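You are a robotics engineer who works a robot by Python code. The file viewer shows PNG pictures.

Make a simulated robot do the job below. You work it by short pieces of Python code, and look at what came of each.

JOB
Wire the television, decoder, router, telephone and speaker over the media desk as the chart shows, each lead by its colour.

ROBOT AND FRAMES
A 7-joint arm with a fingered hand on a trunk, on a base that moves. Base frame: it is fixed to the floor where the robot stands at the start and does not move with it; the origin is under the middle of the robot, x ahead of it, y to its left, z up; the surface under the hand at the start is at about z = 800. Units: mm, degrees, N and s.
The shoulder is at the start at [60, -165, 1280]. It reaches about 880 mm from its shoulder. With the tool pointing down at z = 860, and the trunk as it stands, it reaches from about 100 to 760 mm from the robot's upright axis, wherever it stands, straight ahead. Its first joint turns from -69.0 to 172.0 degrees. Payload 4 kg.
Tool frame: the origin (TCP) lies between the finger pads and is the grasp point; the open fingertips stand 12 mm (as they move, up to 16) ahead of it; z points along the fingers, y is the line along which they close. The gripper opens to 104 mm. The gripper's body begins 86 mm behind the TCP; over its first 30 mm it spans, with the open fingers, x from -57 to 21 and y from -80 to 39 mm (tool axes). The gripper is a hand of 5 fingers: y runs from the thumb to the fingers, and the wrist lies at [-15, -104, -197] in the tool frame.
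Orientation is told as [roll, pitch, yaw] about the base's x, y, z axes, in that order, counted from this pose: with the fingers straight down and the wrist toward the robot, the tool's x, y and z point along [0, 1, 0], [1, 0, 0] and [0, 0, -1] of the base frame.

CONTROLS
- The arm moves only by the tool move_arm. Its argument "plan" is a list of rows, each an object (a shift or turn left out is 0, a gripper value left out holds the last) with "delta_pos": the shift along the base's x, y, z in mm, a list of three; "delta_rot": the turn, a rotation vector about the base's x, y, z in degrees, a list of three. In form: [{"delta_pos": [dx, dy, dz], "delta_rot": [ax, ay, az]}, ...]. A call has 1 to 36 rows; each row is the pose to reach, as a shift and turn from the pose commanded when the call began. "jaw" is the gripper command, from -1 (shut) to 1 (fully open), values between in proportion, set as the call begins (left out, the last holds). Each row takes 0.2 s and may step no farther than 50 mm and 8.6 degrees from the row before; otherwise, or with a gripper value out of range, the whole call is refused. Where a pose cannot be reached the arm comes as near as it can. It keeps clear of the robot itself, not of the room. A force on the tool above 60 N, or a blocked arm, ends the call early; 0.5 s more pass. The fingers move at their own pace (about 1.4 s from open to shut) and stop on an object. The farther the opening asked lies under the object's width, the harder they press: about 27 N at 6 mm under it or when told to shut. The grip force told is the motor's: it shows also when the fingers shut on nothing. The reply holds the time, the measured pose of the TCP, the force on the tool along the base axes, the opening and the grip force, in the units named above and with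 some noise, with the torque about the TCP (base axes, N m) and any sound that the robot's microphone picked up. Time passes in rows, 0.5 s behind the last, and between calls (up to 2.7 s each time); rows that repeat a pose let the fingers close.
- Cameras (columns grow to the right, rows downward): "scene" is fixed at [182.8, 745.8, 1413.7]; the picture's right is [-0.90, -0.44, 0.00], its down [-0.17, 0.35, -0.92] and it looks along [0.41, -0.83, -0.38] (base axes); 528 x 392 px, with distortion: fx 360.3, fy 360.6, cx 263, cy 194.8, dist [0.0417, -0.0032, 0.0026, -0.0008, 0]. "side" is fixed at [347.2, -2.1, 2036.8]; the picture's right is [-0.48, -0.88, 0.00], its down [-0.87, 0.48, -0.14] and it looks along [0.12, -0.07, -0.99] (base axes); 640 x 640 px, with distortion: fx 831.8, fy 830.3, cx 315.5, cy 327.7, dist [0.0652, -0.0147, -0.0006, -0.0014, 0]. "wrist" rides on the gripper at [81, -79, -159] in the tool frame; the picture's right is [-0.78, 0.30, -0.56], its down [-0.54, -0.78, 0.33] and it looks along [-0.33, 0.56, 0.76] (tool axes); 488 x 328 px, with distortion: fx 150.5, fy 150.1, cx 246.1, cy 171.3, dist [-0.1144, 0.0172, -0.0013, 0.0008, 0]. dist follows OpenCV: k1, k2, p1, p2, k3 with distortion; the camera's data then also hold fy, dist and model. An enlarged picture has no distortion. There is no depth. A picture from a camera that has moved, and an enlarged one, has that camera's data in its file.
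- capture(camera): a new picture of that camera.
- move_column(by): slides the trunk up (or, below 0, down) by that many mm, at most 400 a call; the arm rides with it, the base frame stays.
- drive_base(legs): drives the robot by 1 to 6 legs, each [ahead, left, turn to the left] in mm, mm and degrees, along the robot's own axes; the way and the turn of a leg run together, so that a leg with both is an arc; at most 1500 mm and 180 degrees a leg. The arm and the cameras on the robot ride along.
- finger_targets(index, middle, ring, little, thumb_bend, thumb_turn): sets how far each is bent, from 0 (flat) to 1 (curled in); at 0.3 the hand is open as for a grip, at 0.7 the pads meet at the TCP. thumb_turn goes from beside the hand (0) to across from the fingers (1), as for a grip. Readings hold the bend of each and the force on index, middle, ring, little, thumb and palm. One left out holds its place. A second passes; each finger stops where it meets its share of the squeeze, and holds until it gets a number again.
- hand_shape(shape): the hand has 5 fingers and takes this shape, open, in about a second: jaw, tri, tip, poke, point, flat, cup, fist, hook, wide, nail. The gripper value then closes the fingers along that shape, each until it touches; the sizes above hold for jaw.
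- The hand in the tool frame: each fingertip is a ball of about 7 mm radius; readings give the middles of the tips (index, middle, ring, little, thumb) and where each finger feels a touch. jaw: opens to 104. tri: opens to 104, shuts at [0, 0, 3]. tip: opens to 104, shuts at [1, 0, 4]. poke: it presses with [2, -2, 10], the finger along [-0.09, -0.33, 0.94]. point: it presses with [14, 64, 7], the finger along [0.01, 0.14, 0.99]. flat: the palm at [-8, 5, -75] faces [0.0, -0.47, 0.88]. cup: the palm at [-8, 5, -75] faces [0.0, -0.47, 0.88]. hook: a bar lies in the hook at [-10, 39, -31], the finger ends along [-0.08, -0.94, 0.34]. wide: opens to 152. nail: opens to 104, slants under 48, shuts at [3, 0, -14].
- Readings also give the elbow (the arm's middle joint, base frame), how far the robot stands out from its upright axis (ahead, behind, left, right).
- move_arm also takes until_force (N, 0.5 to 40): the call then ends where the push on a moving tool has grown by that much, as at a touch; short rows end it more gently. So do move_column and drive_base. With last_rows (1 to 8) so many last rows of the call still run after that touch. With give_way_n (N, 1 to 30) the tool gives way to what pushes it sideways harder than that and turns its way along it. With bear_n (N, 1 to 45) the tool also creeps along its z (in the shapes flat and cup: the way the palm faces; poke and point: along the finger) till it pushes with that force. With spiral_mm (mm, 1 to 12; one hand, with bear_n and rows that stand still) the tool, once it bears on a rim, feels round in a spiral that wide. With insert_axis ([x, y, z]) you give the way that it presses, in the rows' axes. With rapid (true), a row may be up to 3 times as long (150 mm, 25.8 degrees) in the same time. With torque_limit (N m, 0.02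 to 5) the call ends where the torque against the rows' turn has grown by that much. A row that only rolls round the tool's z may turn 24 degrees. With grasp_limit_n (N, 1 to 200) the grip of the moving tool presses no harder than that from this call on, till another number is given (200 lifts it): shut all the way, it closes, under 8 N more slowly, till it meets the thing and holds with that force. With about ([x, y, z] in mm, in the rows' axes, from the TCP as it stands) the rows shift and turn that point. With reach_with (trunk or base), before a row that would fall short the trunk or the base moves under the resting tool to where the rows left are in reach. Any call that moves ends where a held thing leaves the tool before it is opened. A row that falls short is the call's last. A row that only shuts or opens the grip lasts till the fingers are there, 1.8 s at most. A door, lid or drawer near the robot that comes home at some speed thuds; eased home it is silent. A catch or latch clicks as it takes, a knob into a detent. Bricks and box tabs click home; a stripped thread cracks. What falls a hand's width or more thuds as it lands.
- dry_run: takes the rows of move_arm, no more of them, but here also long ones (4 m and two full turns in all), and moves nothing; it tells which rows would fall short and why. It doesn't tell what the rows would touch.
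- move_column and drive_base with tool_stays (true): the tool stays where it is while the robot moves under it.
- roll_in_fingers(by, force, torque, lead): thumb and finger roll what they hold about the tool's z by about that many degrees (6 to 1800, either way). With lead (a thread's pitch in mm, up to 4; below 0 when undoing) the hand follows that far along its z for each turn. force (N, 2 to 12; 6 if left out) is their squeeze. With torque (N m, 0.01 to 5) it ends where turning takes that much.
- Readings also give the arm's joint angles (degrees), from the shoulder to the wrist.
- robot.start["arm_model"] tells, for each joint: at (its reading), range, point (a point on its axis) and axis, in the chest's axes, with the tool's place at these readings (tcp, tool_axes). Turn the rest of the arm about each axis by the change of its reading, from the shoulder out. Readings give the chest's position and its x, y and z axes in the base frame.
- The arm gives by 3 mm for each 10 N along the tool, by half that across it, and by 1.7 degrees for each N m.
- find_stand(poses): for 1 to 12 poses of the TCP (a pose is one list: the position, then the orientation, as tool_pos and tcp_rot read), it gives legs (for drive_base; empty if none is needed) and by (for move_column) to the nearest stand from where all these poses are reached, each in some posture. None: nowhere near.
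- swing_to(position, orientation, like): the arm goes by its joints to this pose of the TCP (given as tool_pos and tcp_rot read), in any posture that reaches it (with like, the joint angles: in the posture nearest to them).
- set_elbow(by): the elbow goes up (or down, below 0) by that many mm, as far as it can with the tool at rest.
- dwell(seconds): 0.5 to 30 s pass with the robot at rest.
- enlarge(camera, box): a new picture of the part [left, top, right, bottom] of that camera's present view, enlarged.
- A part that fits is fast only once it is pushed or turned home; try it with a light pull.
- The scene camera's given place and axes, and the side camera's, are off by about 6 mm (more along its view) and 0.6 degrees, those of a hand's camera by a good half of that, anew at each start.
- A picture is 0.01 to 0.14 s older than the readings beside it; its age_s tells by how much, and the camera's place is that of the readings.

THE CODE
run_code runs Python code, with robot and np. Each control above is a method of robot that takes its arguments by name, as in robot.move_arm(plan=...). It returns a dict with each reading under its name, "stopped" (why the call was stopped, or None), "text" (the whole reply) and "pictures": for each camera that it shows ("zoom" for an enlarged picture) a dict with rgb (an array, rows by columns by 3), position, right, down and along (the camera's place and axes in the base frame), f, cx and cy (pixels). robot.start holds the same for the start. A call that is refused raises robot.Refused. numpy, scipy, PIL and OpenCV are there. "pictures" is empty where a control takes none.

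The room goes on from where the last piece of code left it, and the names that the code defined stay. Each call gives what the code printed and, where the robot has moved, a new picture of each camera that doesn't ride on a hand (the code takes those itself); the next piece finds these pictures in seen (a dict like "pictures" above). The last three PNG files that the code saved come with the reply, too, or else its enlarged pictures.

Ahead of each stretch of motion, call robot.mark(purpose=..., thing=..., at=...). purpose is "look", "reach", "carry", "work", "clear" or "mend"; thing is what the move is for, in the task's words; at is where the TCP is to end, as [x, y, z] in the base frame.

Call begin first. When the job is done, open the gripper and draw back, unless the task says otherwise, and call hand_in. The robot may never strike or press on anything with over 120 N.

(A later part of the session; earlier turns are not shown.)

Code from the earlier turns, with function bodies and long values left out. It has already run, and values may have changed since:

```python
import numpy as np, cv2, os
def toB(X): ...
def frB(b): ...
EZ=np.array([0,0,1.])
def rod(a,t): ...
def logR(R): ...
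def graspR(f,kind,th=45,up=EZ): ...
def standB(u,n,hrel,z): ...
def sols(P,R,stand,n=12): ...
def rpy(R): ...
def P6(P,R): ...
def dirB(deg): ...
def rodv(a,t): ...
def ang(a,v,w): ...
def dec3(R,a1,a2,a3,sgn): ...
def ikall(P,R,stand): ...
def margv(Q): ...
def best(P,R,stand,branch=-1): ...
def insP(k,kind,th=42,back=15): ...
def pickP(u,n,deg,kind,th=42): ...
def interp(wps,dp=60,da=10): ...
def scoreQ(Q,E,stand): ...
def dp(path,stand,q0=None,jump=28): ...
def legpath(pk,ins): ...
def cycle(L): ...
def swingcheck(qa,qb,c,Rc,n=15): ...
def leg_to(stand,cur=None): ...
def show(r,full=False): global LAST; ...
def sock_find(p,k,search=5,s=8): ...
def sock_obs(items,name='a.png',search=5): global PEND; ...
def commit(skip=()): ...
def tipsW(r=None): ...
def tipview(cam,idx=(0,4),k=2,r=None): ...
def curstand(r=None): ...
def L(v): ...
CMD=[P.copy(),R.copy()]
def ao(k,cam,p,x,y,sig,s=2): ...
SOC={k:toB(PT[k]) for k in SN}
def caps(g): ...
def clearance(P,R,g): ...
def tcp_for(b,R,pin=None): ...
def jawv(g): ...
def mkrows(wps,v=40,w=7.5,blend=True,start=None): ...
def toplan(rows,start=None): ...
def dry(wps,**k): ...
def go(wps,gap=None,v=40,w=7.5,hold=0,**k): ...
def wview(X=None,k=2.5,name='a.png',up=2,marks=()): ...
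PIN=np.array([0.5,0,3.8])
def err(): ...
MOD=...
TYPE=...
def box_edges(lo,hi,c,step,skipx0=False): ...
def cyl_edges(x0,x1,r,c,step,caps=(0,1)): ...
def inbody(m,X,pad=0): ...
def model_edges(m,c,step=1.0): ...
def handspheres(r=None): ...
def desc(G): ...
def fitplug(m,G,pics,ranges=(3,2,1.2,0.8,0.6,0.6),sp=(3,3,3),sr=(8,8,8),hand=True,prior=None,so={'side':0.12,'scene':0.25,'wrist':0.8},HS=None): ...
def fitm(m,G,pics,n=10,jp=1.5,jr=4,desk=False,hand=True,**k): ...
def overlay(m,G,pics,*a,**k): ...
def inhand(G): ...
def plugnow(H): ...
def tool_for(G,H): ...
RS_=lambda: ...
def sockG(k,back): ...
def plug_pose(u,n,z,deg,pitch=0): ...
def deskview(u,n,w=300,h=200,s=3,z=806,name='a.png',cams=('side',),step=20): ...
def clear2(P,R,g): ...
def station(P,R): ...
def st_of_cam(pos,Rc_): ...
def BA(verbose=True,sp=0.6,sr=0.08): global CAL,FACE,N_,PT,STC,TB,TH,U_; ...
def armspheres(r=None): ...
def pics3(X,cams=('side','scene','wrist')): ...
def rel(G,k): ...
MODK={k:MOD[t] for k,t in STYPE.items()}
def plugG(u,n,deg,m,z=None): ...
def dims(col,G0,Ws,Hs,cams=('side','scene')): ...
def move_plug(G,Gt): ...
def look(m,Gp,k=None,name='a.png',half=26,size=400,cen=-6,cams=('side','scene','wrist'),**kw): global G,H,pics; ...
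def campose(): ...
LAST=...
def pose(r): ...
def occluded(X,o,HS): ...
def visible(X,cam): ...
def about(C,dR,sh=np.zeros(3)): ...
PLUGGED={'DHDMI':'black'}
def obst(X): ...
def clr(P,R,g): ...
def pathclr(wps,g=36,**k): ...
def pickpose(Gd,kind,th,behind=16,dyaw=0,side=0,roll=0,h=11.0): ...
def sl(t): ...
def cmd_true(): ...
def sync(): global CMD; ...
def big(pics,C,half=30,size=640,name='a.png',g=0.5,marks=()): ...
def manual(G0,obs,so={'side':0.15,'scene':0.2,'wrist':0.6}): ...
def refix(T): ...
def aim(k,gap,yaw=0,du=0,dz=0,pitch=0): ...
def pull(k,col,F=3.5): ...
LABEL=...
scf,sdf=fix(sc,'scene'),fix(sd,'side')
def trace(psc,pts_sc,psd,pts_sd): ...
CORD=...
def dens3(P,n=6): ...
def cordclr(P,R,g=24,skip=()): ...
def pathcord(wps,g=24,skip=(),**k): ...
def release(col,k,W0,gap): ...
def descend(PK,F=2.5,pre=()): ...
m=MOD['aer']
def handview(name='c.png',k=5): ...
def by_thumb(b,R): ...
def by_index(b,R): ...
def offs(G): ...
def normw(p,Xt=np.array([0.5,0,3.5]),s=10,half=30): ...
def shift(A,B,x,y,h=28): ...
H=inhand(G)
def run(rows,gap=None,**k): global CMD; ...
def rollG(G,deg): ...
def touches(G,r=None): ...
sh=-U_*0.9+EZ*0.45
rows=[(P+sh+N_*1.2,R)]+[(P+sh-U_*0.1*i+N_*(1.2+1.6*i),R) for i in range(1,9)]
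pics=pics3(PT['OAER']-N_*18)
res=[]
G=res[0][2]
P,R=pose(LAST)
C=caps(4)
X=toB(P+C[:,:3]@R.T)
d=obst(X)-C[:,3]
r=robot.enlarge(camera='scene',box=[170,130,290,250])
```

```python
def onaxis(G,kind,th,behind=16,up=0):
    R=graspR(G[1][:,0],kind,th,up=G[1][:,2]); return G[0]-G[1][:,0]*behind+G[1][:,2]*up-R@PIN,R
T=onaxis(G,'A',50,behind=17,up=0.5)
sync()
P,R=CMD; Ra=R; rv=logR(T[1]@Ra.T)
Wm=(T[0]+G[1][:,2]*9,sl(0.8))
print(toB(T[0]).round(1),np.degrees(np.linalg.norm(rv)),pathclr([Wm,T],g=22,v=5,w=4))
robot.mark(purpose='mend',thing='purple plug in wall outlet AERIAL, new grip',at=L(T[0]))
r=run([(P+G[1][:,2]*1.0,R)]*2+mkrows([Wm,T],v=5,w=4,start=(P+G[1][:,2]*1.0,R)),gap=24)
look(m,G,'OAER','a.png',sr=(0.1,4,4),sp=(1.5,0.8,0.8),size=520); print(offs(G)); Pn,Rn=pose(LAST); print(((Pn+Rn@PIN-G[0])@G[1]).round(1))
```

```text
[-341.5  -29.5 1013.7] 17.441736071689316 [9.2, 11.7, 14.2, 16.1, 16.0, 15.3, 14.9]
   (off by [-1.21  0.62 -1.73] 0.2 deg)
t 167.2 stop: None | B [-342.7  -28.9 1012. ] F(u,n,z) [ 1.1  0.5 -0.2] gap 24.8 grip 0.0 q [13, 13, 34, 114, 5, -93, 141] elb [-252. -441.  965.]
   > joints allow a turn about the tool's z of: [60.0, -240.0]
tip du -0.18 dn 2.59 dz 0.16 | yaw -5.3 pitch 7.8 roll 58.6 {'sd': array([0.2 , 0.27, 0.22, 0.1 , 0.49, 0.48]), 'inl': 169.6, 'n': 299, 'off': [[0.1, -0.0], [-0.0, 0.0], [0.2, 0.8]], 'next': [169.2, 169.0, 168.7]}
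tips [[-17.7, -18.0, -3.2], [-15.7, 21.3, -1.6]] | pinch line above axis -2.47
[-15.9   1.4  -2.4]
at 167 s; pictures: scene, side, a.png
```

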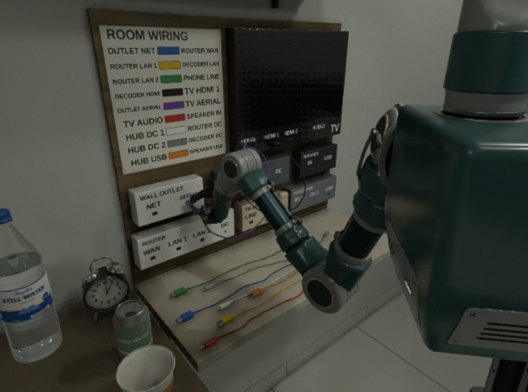

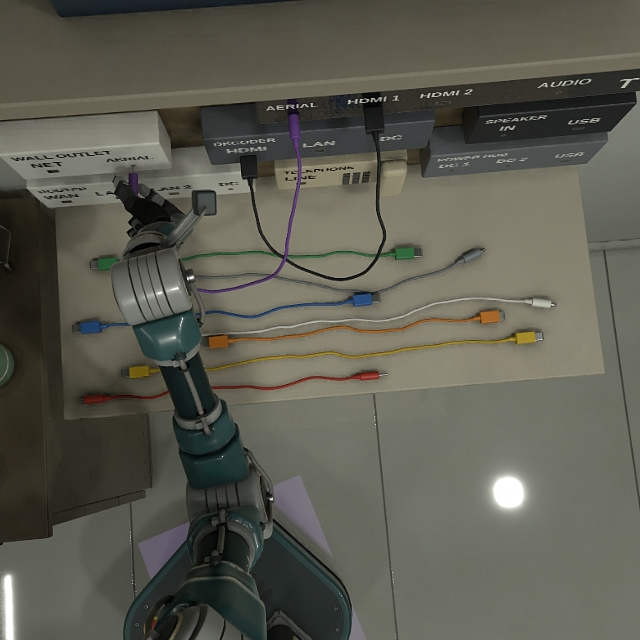

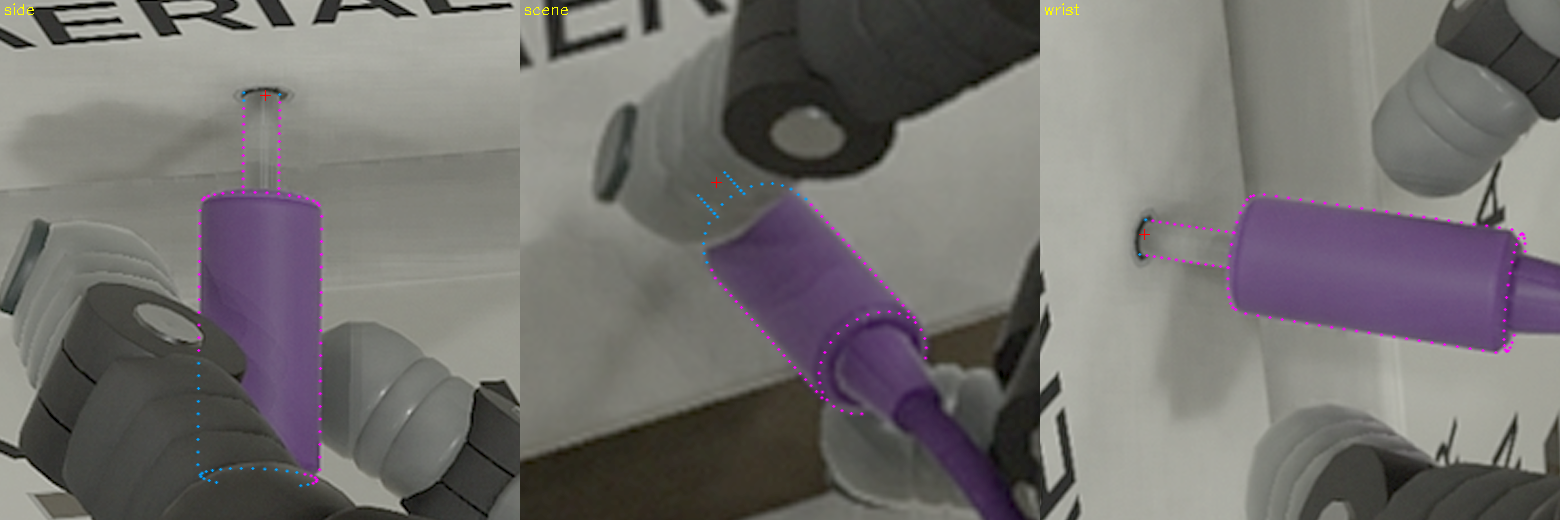

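```python
P,R=CMD; sh=G[1]@np.array([-0.8,-1.3,2.4])
r=run([(P+sh,R)],gap=19); Pn,Rn=pose(LAST); print(((Pn+Rn@PIN-G[0])@G[1]).round(1),offs(G))
e=((Pn+Rn@PIN-G[0])@G[1])
if abs(e[2])<1.5 and abs(e[1])<1.8:
    r=run([tuple(CMD)],gap=0,grasp_limit_n=14); print(r['finger forces'])
look(m,G,'OAER','a.png',sr=(0.1,4,4),sp=(1.5,0.8,0.8),size=520); print(offs(G),touches(G))
```

```text
t 167.9 stop: None | B [-339.6  -30.  1013.5] F(u,n,z) [ 0.2 -0.5 -0.8] gap 21.6 grip 1.1 q [13, 13, 34, 115, 5, -94, 141] elb [-255. -439.  963.]
   > joints allow a turn about the tool's z of: [60.0, -240.0]
[-16.4   1.1   1.1] tips [[-17.8, -13.3, 0.7], [-16.2, 16.5, 2.2]] | pinch line above axis 1.39
t 169.0 stop: None | B [-339.5  -30.  1013.3] F(u,n,z) [0.6 0.6 0.7] gap 9.9 grip 8.2 q [13, 13, 34, 114, 5, -94, 141] elb [-255. -439.  963.]
   > mean force: [-0.4, -0.27, 0.07]
   > touch: [[0.0, 5.7, 4.0], -, -, -, [0.2, -6.2, 2.8]]
   > joints allow a turn about the tool's z of: [60.0, -240.0]
[11.7, 0.1, 0.0, 0.1, 11.9, 0.0]
tip du 0.01 dn 2.04 dz 0.37 | yaw -6.7 pitch 6.9 roll 59.0 {'sd': array([0.22, 0.31, 0.27, 0.1 , 0.65, 0.64]), 'inl': 97.8, 'n': 215, 'off': [[0.1, -0.1], [-0.0, -0.0], [0.7, 0.6]], 'next': [97.5, 97.4, 97.0]}
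tips [[-16.0, -9.2, 1.3], [-15.3, 10.8, 2.8]] | pinch line above axis 1.98 [[-16.7, -5.6, 0.6], [-16.6, 6.3, 1.7]]
at 169 s; pictures: scene, side, a.png
```

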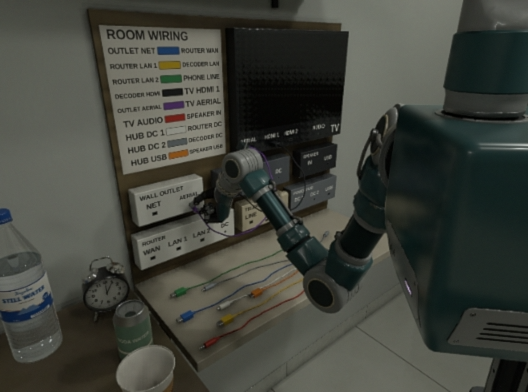

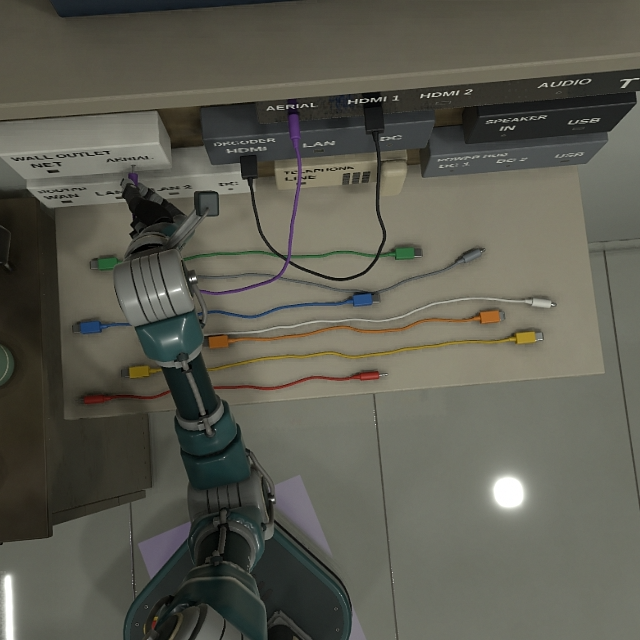

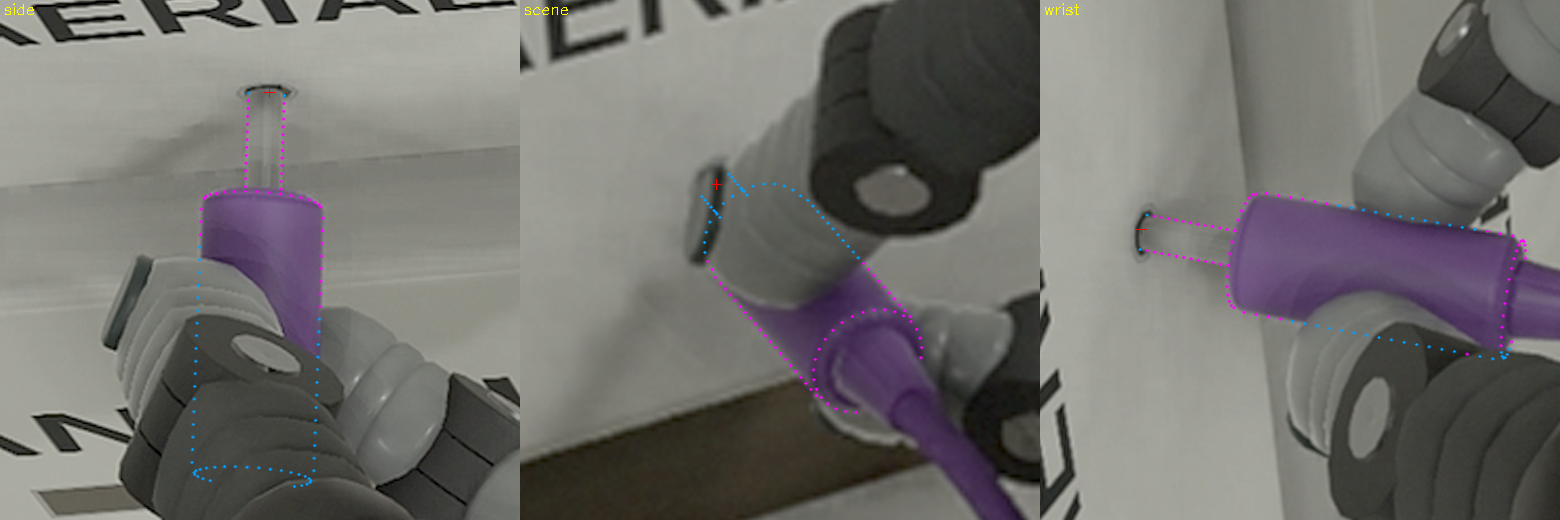

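```python
robot.mark(purpose='work',thing='purple plug into wall outlet AERIAL',at=L(CMD[0]+N_*11))
RO=59
T=move_plug(G,rollG(aim('OAER',-2.8),RO)); T=(T[0]-G[1][:,2]*0.6,T[1])
rows=mkrows([T],v=3,w=4); rows=rows+[(T[0]+N_*1.3*i,T[1]) for i in range(1,6)]
r=run(rows,until_force=6,grasp_limit_n=18); print(r['finger forces'])
look(m,rollG(aim('OAER',-6),RO),'OAER','a.png',sr=(0.1,4,4),sp=(3,0.8,0.8),size=520); print(offs(G),touches(G))
```

```text
(off by [ 0.11 -1.25 -0.65] 0.4 deg)
t 171.6 stop: None | B [-335.5  -24.3 1016.3] F(u,n,z) [ 0.7 -6.8 -1.3] gap 8.3 grip 18.4 q [17, 18, 36, 109, 12, -102, 136] elb [-245. -406.  980.]
   > touch: [[2.1, 5.9, 4.0], -, -, -, [-0.7, -5.3, 3.6]]
   > joints allow a turn about the tool's z of: [50.0, -360.0]
[16.2, 0.1, 0.0, 0.0, 16.3, 0.0]
tip du 0.24 dn 6.13 dz 0.65 | yaw 0.6 pitch 5.1 roll 58.6 {'sd': array([0.21, 0.28, 0.22, 0.1 , 0.51, 0.55]), 'inl': 104.3, 'n': 203, 'off': [[-0.0, -0.0], [0.0, -0.0], [0.5, -0.3]], 'next': [104.0, 103.9, 103.8]}
tips [[-14.0, -9.8, 3.5], [-15.5, 11.5, 1.7]] | pinch line above axis 2.63 [[-14.0, -4.8, 2.5], [-14.8, 6.7, 1.0]]
at 172 s; pictures: scene, side, a.png
```

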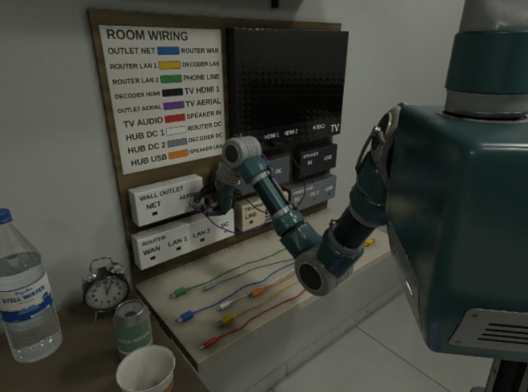

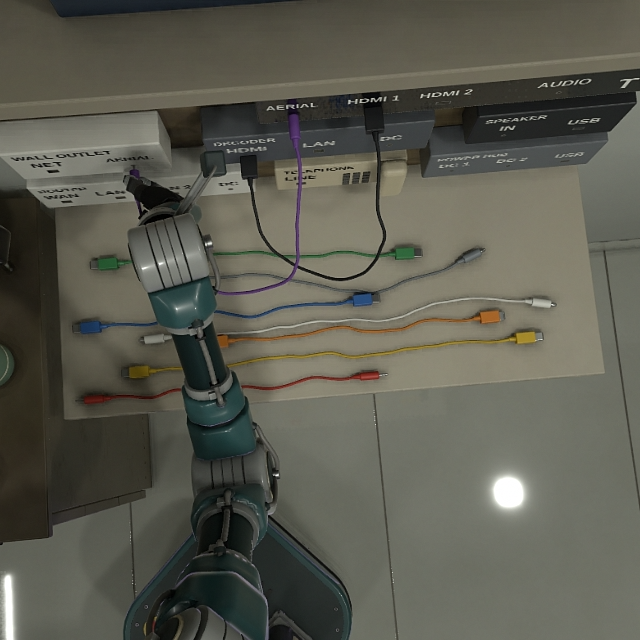

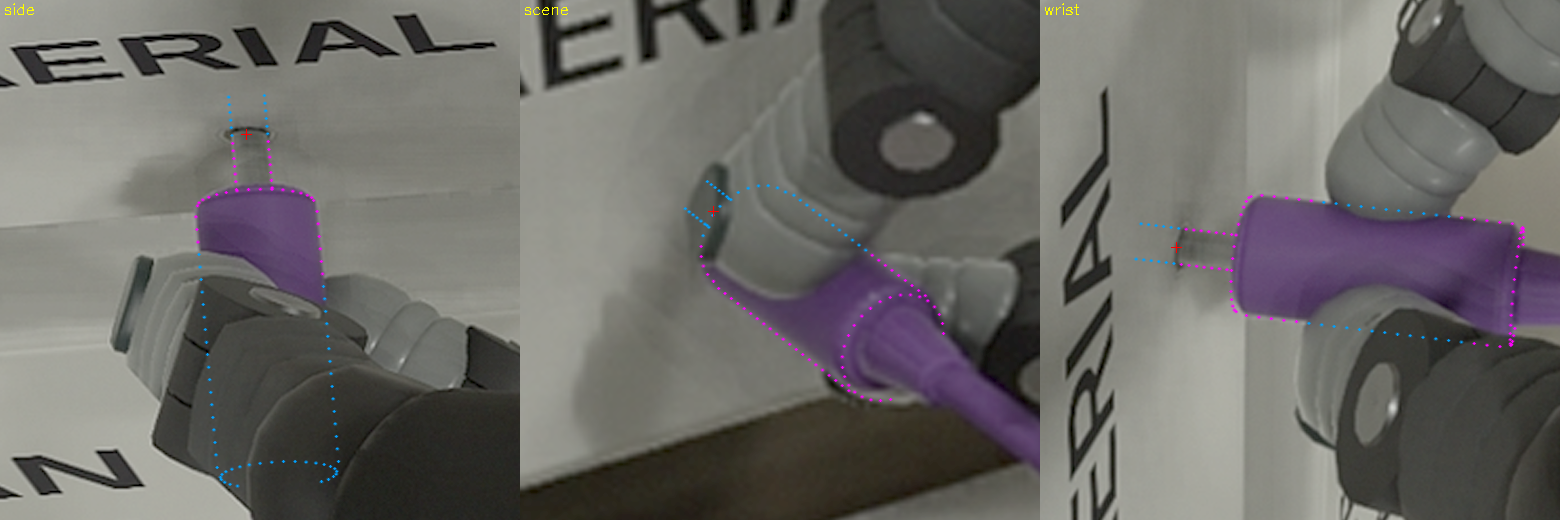

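```python
P,R=CMD; sh=EZ*2.3-U_*0.9
rows=[(P+sh+N_*0.5,R)]+[(P+sh*(1+0.03*i)+N_*(0.5+1.5*i),R) for i in range(1,10)]
r=run(rows,until_force=11,grasp_limit_n=22); print(r['finger forces'])
look(m,rollG(aim('OAER',-12),RO),'OAER','a.png',sr=(0.1,4,4),sp=(3,0.8,0.8),size=520); print(offs(G),touches(G))
```

```text
(resynced, off by 9.4 mm 0.8 deg)
t 174.3 stop: stopped in row 10: the force on the tool changed by as much as was asked; the commanded pose now lies on the row's line, as far along as the tool got | B [-335.8  -18.4 1018.9] F(u,n,z) [ 1.5 -7.8  0.2] gap 8.0 grip 21.7 q [18, 19, 36, 108, 12, -102, 135] elb [-245. -397.  984.]
   > touch: [[-0.9, 7.1, 3.9], -, -, -, [-0.8, -3.9, 3.2]]
   > joints allow a turn about the tool's z of: [50.0, -360.0]
   > heard: snap
   > stopped in row 10: the force on the tool changed by as much as was asked; the commanded pose now lies on the row's line, as far along as the tool got
[21.0, 0.0, 0.0, 0.0, 20.3, 0.1]
tip du 0.18 dn 12.62 dz 0.52 | yaw -1.2 pitch -0.1 roll 59.0 {'sd': array([0.22, 0.29, 0.24, 0.1 , 0.6 , 0.66]), 'inl': 84.4, 'n': 164, 'off': [[0.1, -0.1], [-0.0, 0.0], [0.6, 0.8]], 'next': [84.3, 84.3, 84.2]}
tips [[-15.0, -9.0, 2.9], [-17.1, 10.1, 2.3]] | pinch line above axis 2.63 [[-16.5, -5.9, 1.2], [-16.3, 5.1, 1.8]]
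at 174 s; pictures: scene, side, a.png
```

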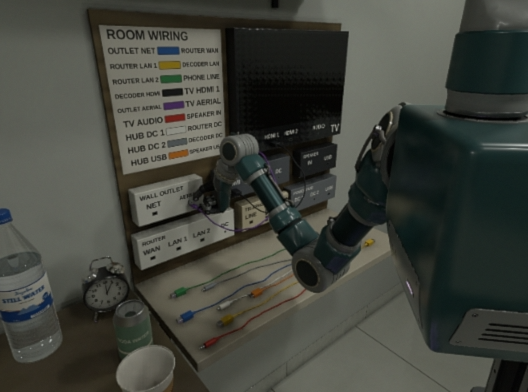

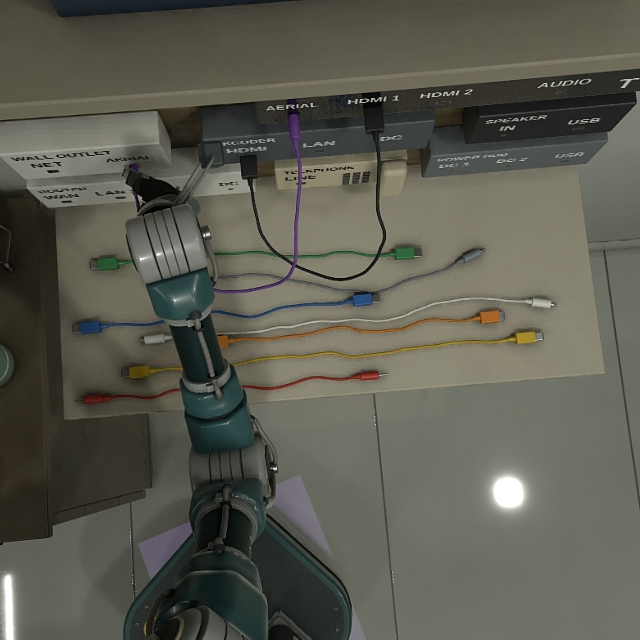

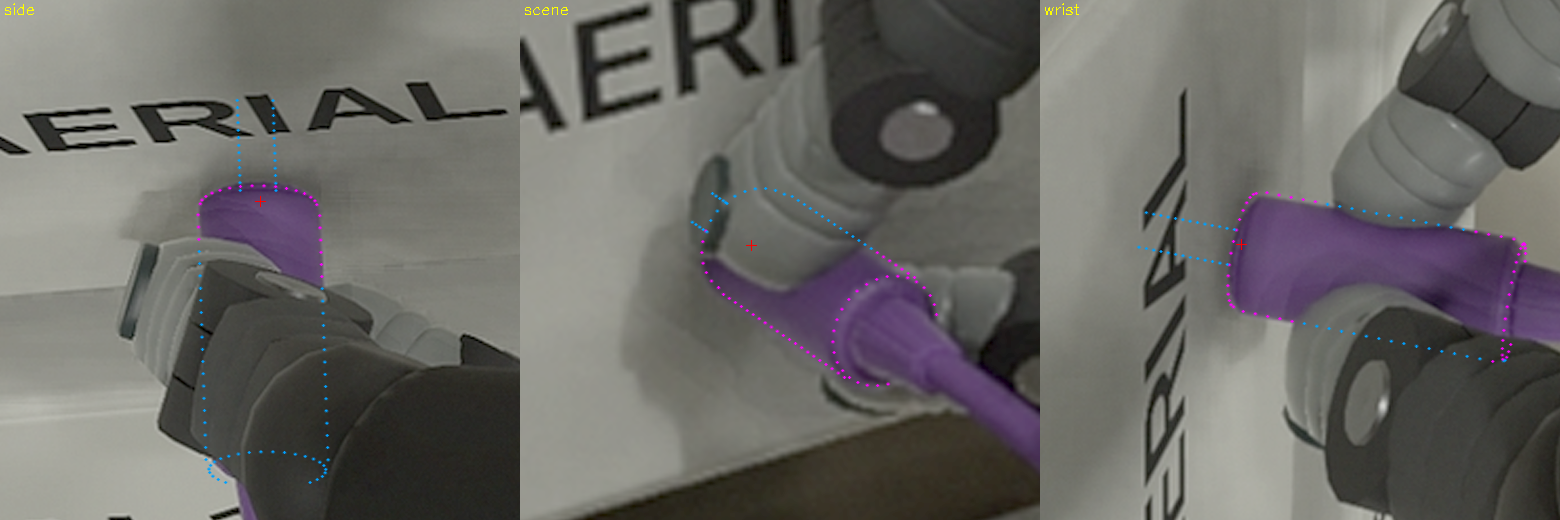

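```python
r=pull('OAER','purple'); PLUGGED['OAER']='purple'
look(m,rollG(aim('OAER',-13),RO),'OAER','a.png',sr=(0.1,2,2),sp=(2,0.6,0.6),size=300)
deskview(-100,-160,800,300,s=2,name='b.png',step=50)
```

```text
(off by [-0.63  3.93 -0.44] 0.2 deg)
t 175.8 stop: None | B [-337.2  -19.  1019. ] F(u,n,z) [ 2.1  0.2 -1.8] gap 7.0 grip 21.4 q [18, 18, 36, 109, 12, -102, 135] elb [-247. -402.  984.]
   > touch: [[0.1, 7.4, 4.4], -, -, -, [1.4, -5.6, 3.5]]
   > joints allow a turn about the tool's z of: [50.0, -360.0]
tip du -0.23 dn 12.79 dz -0.01 | yaw -0.4 pitch -1.2 roll 59.0 {'sd': array([0.22, 0.27, 0.22, 0.1 , 0.67, 0.86]), 'inl': 79.2, 'n': 166, 'off': [[-0.0, -0.0], [0.0, -0.0], [0.3, 0.1]], 'next': [67.6, 67.0, 65.7]}
at 176 s; pictures: scene, side, a.png, b.png
```

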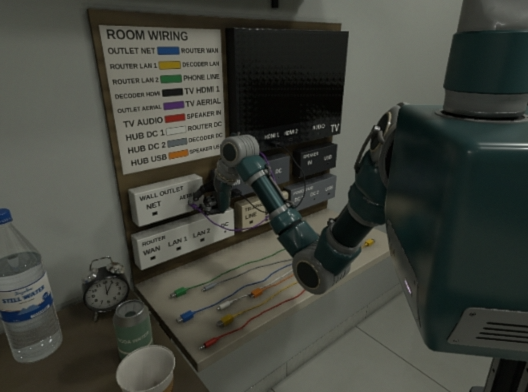

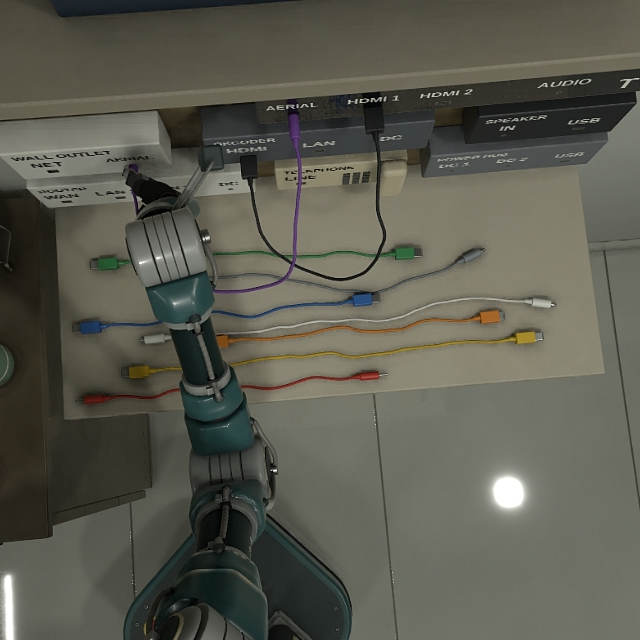

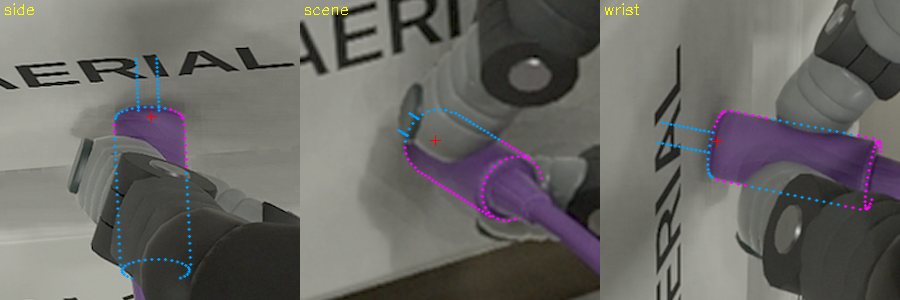

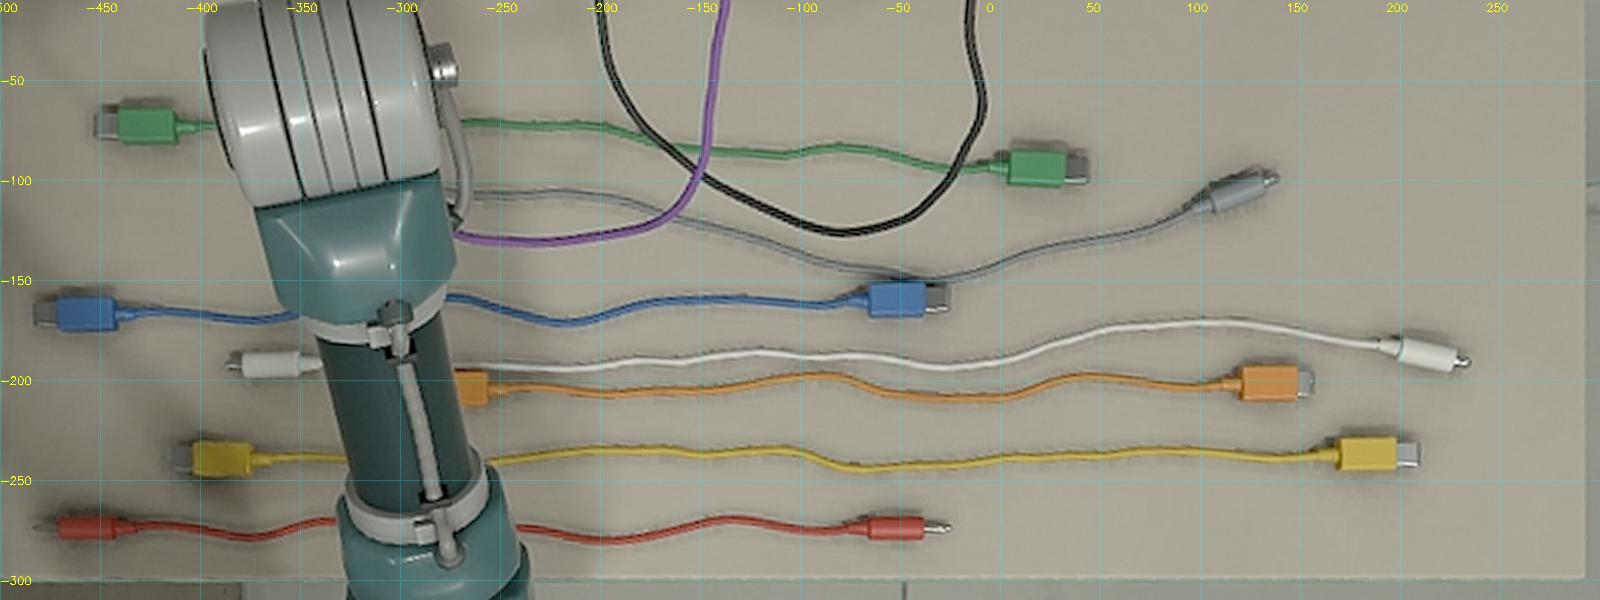

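```python
print(TYPE); print({k:{a:b for a,b in v.items() if np.isscalar(b)} for k,v in MOD.items()})
def jobpath(k,u,n,deg,kind,ro=0):
    mm=MODK[k]; Gd=plugG(u,n,deg,mm); PK=pickpose(Gd,kind,37 if kind=='B' else 53,h=8.5); H0=(PK[1].T@(Gd[0]-PK[0]),PK[1].T@Gd[1])
    T1=tool_for(rollG(aim(k,70),ro),H0); T2=tool_for(rollG(aim(k,-10),ro),H0)
    return [(PK[0]+EZ*50,PK[1]),PK,(PK[0]+EZ*50,PK[1]),T1,T2]
J={'blueL WAN A':('WAN',-455,-167,90,'A'),'blueL NET A':('NET',-455,-167,90,'A'),'blueR NET B':('NET',-215,-165,-90,'B'),'blueR WAN B':('WAN',-235,-165,-90,'B'),
'greyR DC2 B':('DC2',123,-107,-65,'B'),'greyR DC2 B-40':('DC2',123,-107,-65,'B',-40),'greyR DC2 B-80':('DC2',123,-107,-65,'B',-80),'greyL DDC A':('DDC',-190,-115,75,'A'),'greyL DDC A60':('DDC',-190,-115,75,'A',60),
'greenL LAN2 A':('LAN2',-426,-74,90,'A'),'greenR LINE B':('LINE',10,-95,-90,'B'),'whiteL RDC A':('RDC',-364,-192,90,'A'),'whiteR DC1 B':('DC1',213,-187,-100,'B'),'whiteR DC1 B-40':('DC1',213,-187,-100,'B',-40),
'yellowL LAN1 A':('LAN1',-388,-239,90,'A'),'yellowR DLAN B':('DLAN',10,-240,-90,'B')}
import time; t0=time.time()
ST=[curstand(),standB(-330,-721,44,1380),standB(-260,-700,35,1330),standB(-200,-680,30,1300)]
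for nm,a in J.items():
    p=interp(jobpath(*a),100,15); print(nm.ljust(18),[round(float(dp(p,s,jump=32)[0])) for s in ST],round(time.time()-t0))
```

```text
{'black': 'hdmi', 'green': 'rj', 'blue': 'rj', 'yellow': 'rj', 'orange': 'usb', 'white': 'dc', 'grey': 'dc', 'purple': 'aer', 'red': 'aud'}
{'hdmi': {'k': 'box', 'L': 28, 'W': 21, 'H': 11.2, 'l': 9, 'w': 14, 'h': 4.5}, 'rj': {'k': 'box', 'L': 28, 'W': 16, 'H': 12.8, 'l': 11.7, 'w': 11.7, 'h': 8}, 'usb': {'k': 'box', 'L': 28, 'W': 17, 'H': 11.2, 'l': 9, 'w': 12, 'h': 4.5}, 'dc': {'k': 'cyl', 'L': 28, 'W': 12.8, 'H': 12.8, 'l': 9, 'w': 5.5, 'h': 5.5}, 'aer': {'k': 'cyl', 'L': 28, 'W': 11.9, 'H': 11.9, 'l': 13, 'w': 3.5, 'h': 3.5}, 'aud': {'k': 'cyl', 'L': 28, 'W': 11.8, 'H': 11.8, 'l': 13, 'w': 3.5, 'h': 3.5}}
blueL WAN A        [8, 13, 14, -99] 0
blueL NET A        [5, 7, 7, 2] 1
blueR NET B        [18, 29, 16, 14] 1
blueR WAN B        [21, 27, 16, 13] 1
greyR DC2 B        [-99, -99, 14, 22] 1
greyR DC2 B-40     [33, 17, 29, 38] 1
greyR DC2 B-80     [38, 46, 40, 39] 2
greyL DDC A        [25, 34, 22, 12] 2
greyL DDC A60      [28, 36, 35, 25] 2
greenL LAN2 A      [13, 22, 8, 5] 2
greenR LINE B      [33, 35, 38, 30] 2
whiteL RDC A       [19, 29, 15, 5] 3
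whiteR DC1 B       [9, -99, 17, 22] 3
whiteR DC1 B-40    [42, 37, 35, 33] 3
yellowL LAN1 A     [8, 16, 9, 9] 3
yellowR DLAN B     [20, 32, 19, 11] 4
at 176 s; pictures: none, as the robot has not moved
```

```python
def pull(k,col,F=3.0):
    P,R=CMD; e=max((P-pose(LAST)[0])@N_,0); Fp=max(-np.array(LAST['contact_force'])@N_,0)
    robot.mark(purpose='work',thing='%s plug in %s, light pull'%(col,LABEL[k]),at=L(P-N_*(e+3)))
    s=list(np.linspace(0,e+2,max(2,int((e+2)/2.5)+2))[1:])+[e+2+1.0*i for i in range(1,6)]
    return run([(P-N_*d,R) for d in s],until_force=float(min(Fp+F,40)))
P,R=CMD; r=run([(P-N_*1.0*i,R) for i in range(1,5)],until_force=3.0)
look(m,rollG(aim('OAER',-13),RO),'OAER','a.png',sr=(0.1,2,2),sp=(2,0.6,0.6),size=300)
dn=(toB(G[0]+G[1][:,0]*13)-SOC['OAER'])[1]
if dn>12:
    Pn=pose(LAST)[0]; CMD[0]=CMD[0]+N_*0.0
    r=release('purple','OAER',[(Pn-CMD[1][:,2]*38,CMD[1])],24)
    robot.mark(purpose='clear',thing='purple lead',at=L(CMD[0]+EZ*80))
    r=robot.move_column(by=80); show(r); sync()
```

```text
(resynced, off by 7.7 mm 0.2 deg)
t 176.9 stop: stopped in row 3: the force on the tool changed by as much as was asked; the commanded pose now lies on the row's line, as far along as the tool got | B [-337.2  -19.2 1019.1] F(u,n,z) [ 0.8  0.8 -0.8] gap 7.1 grip 22.1 q [18, 18, 36, 109, 12, -102, 135] elb [-247. -402.  984.]
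   > touch: [[0.6, 7.7, 3.8], -, -, -, [1.2, -5.0, 2.7]]
   > joints allow a turn about the tool's z of: [50.0, -360.0]
   > stopped in row 3: the force on the tool changed by as much as was asked; the commanded pose now lies on the row's line, as far along as the tool got
tip du 0.22 dn 12.84 dz 0.10 | yaw -2.3 pitch -1.1 roll 59.0 {'sd': array([0.25, 0.29, 0.26, 0.1 , 0.65, 0.72]), 'inl': 68.3, 'n': 142, 'off': [[-0.0, -0.0], [-0.0, -0.1], [0.3, 0.0]], 'next': [67.2, 67.0, 66.5]}
   (off by [ 0.46  3.64 -0.58] 0.2 deg)
t 179.5 stop: None | B [-313.1  -40.7 1034.4] F(u,n,z) [-0.6 -0.5 -0.3] gap 25.8 grip 0.0 q [16, 19, 40, 114, 14, -107, 134] elb [-236. -408.  979.]
   > joints allow a turn about the tool's z of: [40.0, -360.0]
t 181.1 stop: None | B [-314.   -39.4 1112.7] F(u,n,z) [ 0.2  0.6 -0.7] gap 25.8 grip 0.0 q [15, 19, 40, 114, 14, -107, 134] elb [-238. -407. 1059.]
at 181 s; pictures: scene, side, a.png
```

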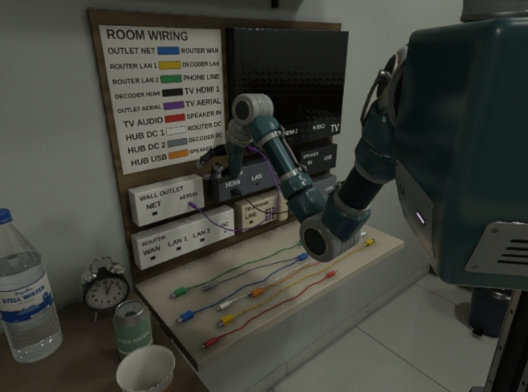

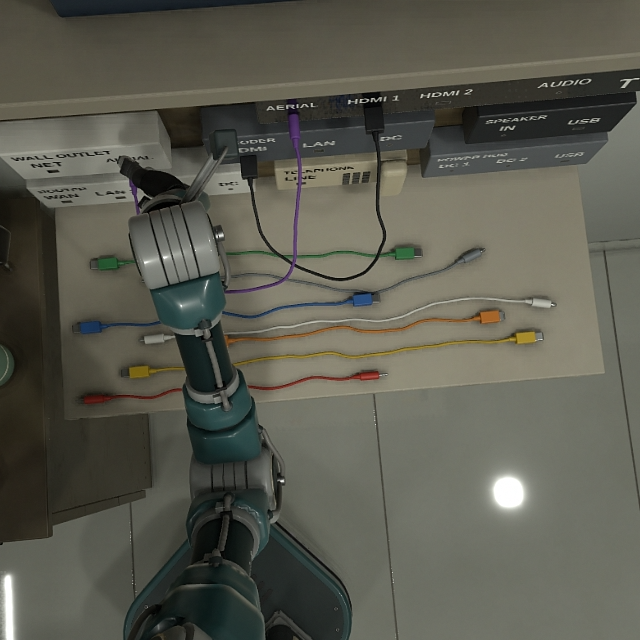

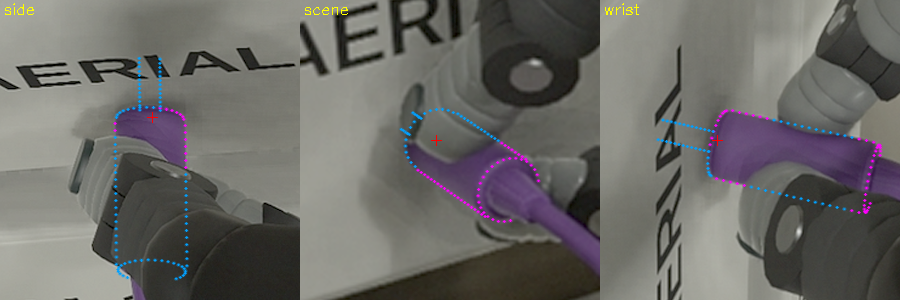

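```python
cp=trace(scf,[(194,207),(202,216),(213,225),(228,230),(245,229),(262,223),(273,212),(278,195),(276,178),(270,163),(258,150)],sdf,[(134,195),(138,230),(148,260),(170,282),(205,291),(240,292),(270,288),(290,275),(296,250),(297,200),(296,145)])
print(cp.round()); CORD['purple']=cp
m=MOD['rj']; Gd=plugG(-455,-167,90,m); pk=pics3(Gd[0]-Gd[1][:,0]*10,('side','scene')); Gd,info=fitm(m,Gd,pk,desk=True); print(desc(Gd),info); overlay(m,Gd,pk,'a.png',half=30,size=400,cen=-10)
PK=pickpose(Gd,'A',52,behind=16,h=9.5,roll=0); st=curstand(); q0=np.radians(LAST['joint angles'])
Ra=CMD[1]; rv=logR(PK[1]@Ra.T); print(np.degrees(np.linalg.norm(rv)))
W=[(frB([-380,-140,1090]),sl(0.35)),(frB([-450,-190,960]),sl(0.85)),(PK[0]+EZ*22,PK[1])]
print(pathclr(W,g=26)); print(pathcord(W,g=26))
H0=(PK[1].T@(Gd[0]-PK[0]),PK[1].T@Gd[1])
for k in ('WAN','NET'):
    T1=tool_for(aim(k,60),H0); T2=tool_for(aim(k,-11.7),H0)
    v,Q=dp(interp([tuple(CMD)]+W+[PK,(PK[0]+EZ*60,PK[1]),T1,T2],80,12),st,q0); print(k,v,Q[-1].round(),clr(*T2,12),pathclr([T1,T2],g=12,start=(PK[0]+EZ*60,PK[1])))
```

```text
[[-343.  -37. 1017.]
 [-341.  -66. 1002.]
 [-334. -110.  991.]
 [-311. -143.  982.]
 [-270. -159.  977.]
 [-221. -167.  982.]
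 [-184. -170. 1004.]
 [-149. -150. 1037.]
 [-142. -132. 1080.]
 [-138. -101. 1114.]
 [-133.  -41. 1138.]]
centre [-455.8 -167.7  806.5] front [-469.8 -167.8  806.3] dir 90.5 pitch -0.4 roll -0.2 {'sd': array([0.15, 0.15, 0.23, 0.46, 0.45, 0.33]), 'inl': 184.5, 'n': 373, 'off': [[0.1, 0.0], [-0.3, -0.1]], 'next': [184.2, 184.1, 184.0]}
108.69115037292735
[35.0, 52.0, 61.1, 67.6, 78.4, 87.2, 86.9, 87.4, 89.2, 91.9, 98.1, 105.0, 100.4, 92.2, 92.9, 95.0, 96.6, 97.3]
{'black': [112, 122, 132, 143, 154, 162, 162, 160, 158, 158, 161, 165, 172, 174, 172, 175, 170, 169], 'purple': [69, 65, 67, 72, 76, 76, 69, 60, 54, 52, 49, 44, 42, 41, 44, 56, 60, 62]}
WAN 12.052346789003979 [ 35.  20. -28.  54. -17. -95. 159.] (4.6, 13, 96.0) [99.3, 99.2, 99.6, 97.6, 96.1, 93.7, 88.0, 78.2, 65.6, 53.7, 43.2, 35.0, 31.1, 31.1, 11.8, 4.6]
NET 10.141210952347794 [ 31.   4.  10.  78. -53. -97. 125.] (5.8, 2, 99.0) [100.1, 101.5, 99.7, 96.0, 93.9, 91.7, 87.9, 83.2, 79.8, 78.0, 76.6, 74.0, 69.2, 44.0, 17.3, 5.8]
at 181 s; pictures: a.png
```

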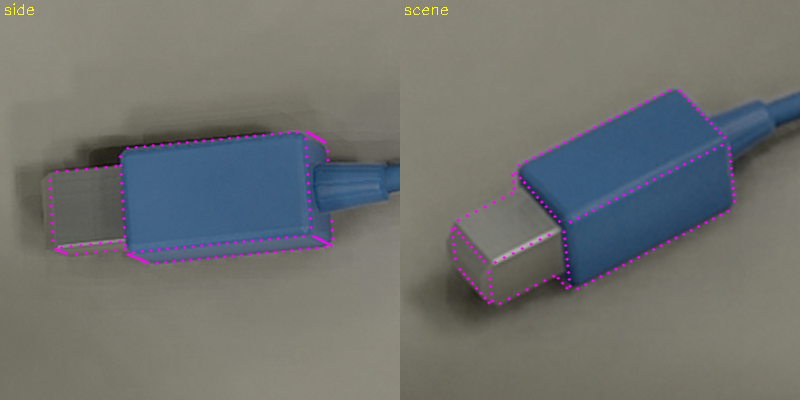

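```python
robot.mark(purpose='reach',thing='blue plug, left end',at=L(PK[0]))
if dry(W):
    r=go(W,gap=26)
    r=descend(PK,F=3); print(offs(Gd)); Pn,Rn=pose(LAST); print(((Pn+Rn@PIN-Gd[0])@Gd[1]).round(1))
    wview(Gd[0]-Gd[1][:,0]*14,k=4,name='a.png')
```

```text
18 rows: every row is in reach
   (off by [-2.02 -1.52  1.11] 0.3 deg)
t 185.7 stop: None | B [-453.  -169.2  835.3] F(u,n,z) [-1.  -1.3 -0.3] gap 27.4 grip 0.2 q [-15, 29, -2, 94, 15, -28, 69] elb [ -98. -488. 1067.]
   > joints allow a turn about the tool's z of: [170.0, -320.0]
   (off by [-1.25 -0.63  1.81] 0.3 deg)
t 186.8 stop: None | B [-451.1 -167.8  817.5] F(u,n,z) [-0.6 -0.1 -0.4] gap 27.4 grip 0.2 q [-14, 28, -3, 90, 15, -24, 68] elb [-103. -489. 1065.]
   > joints allow a turn about the tool's z of: [190.0, -320.0]
   (resynced, off by 7.7 mm 0.3 deg)
t 189.0 stop: stopped in row 8: the force on the tool changed by as much as was asked; the commanded pose now lies on the row's line, as far along as the tool got | B [-449.4 -169.5  813. ] F(u,n,z) [-0.1  0.1  2.3] gap 25.2 grip 0.1 q [-14, 28, -3, 89, 15, -24, 68] elb [-105. -488. 1067.]
   > touch: [-, -, -, -, [-5.6, -22.3, 11.7]]
   > joints allow a turn about the tool's z of: [190.0, -320.0]
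   > stopped in row 8: the force on the tool changed by as much as was asked; the commanded pose now lies on the row's line, as far along as the tool got
[0.2, 0.0, 0.0, 0.0, 2.0, 0.0] [[-451.9, -149.7, 810.1], [-451.0, -190.8, 811.0]]
tips [[-18.1, -18.0, 3.6], [-18.5, 23.1, 4.6]] | pinch line above axis 4.00
[-17.6   1.9   3.8]
at 189 s; pictures: scene, side, a.png
```

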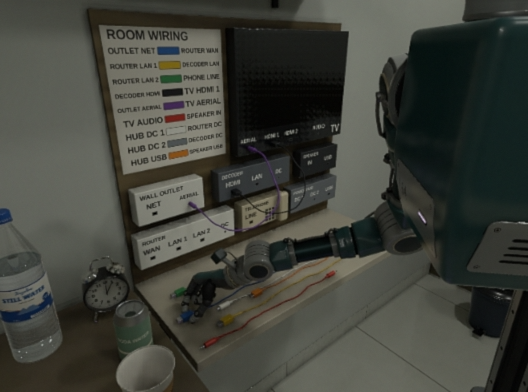

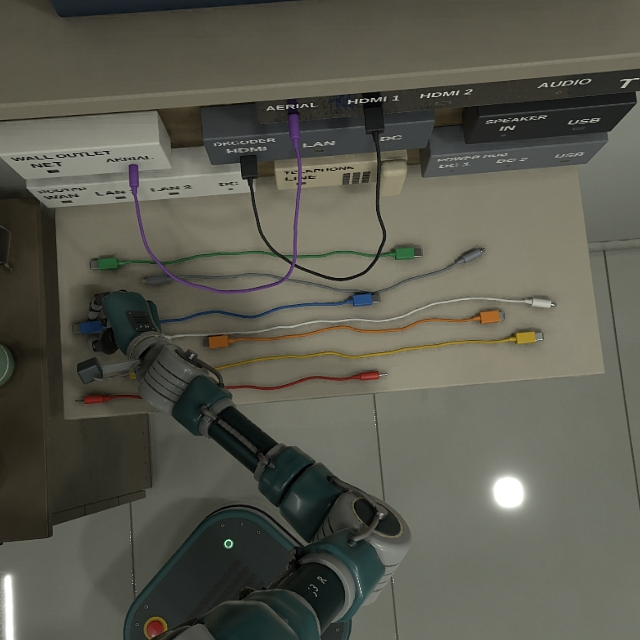

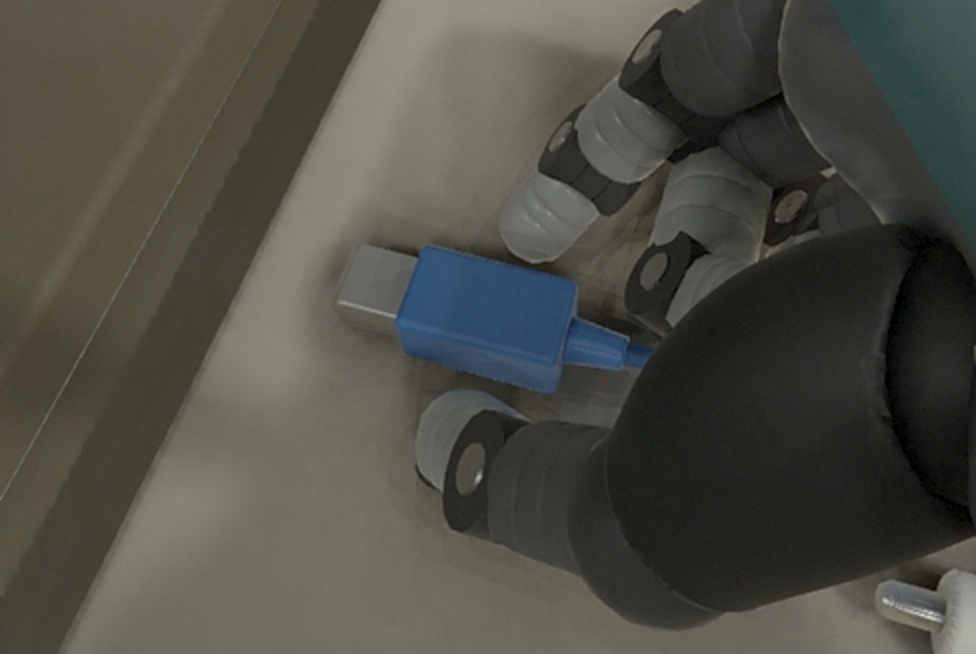

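```python
f=Gd[1][:,0]; T=about(tipsW()[4],rod(f,np.radians(2.0)),-f*(-1.0)+EZ*0.3)
r=run([T]*4,gap=0,grasp_limit_n=22); print(r['finger forces'])
look(m,Gd,None,'a.png',sr=(4,4,4),sp=(2,2,1)); print(offs(G),touches(G))
```

```text
(off by [-1.57 -1.91 -0.27] 0.1 deg)
t 190.3 stop: None | B [-452.5 -169.   812.2] F(u,n,z) [-0.8  0.6  2.7] gap 11.6 grip 21.7 q [-13, 30, -4, 89, 17, -25, 68] elb [-101. -482. 1069.]
   > mean force: [0.74, -0.6, 2.14]
   > touch: [[-0.1, 9.8, 4.3], -, -, -, [0.3, -7.3, 2.4]]
   > joints allow a turn about the tool's z of: [190.0, -320.0]
[18.3, 0.1, 0.0, 0.0, 16.3, 0.1]
centre [-455.9 -167.6  806.3] front [-469.9 -168.1  806.4] dir 91.9 pitch 0.4 roll -1.1 {'sd': array([0.15, 0.18, 0.3 , 0.91, 0.64, 0.37]), 'inl': 168.6, 'n': 373, 'off': [[0.0, 0.1], [-0.2, -0.1], [0.4, -0.1]], 'next': [168.3, 168.1, 167.9]}
tips [[-15.3, -11.3, 2.5], [-15.8, 13.0, 3.8]] | pinch line above axis 3.11 [[-15.1, -8.2, 1.9], [-15.5, 8.8, 4.6]]
at 190 s; pictures: scene, side, a.png
```

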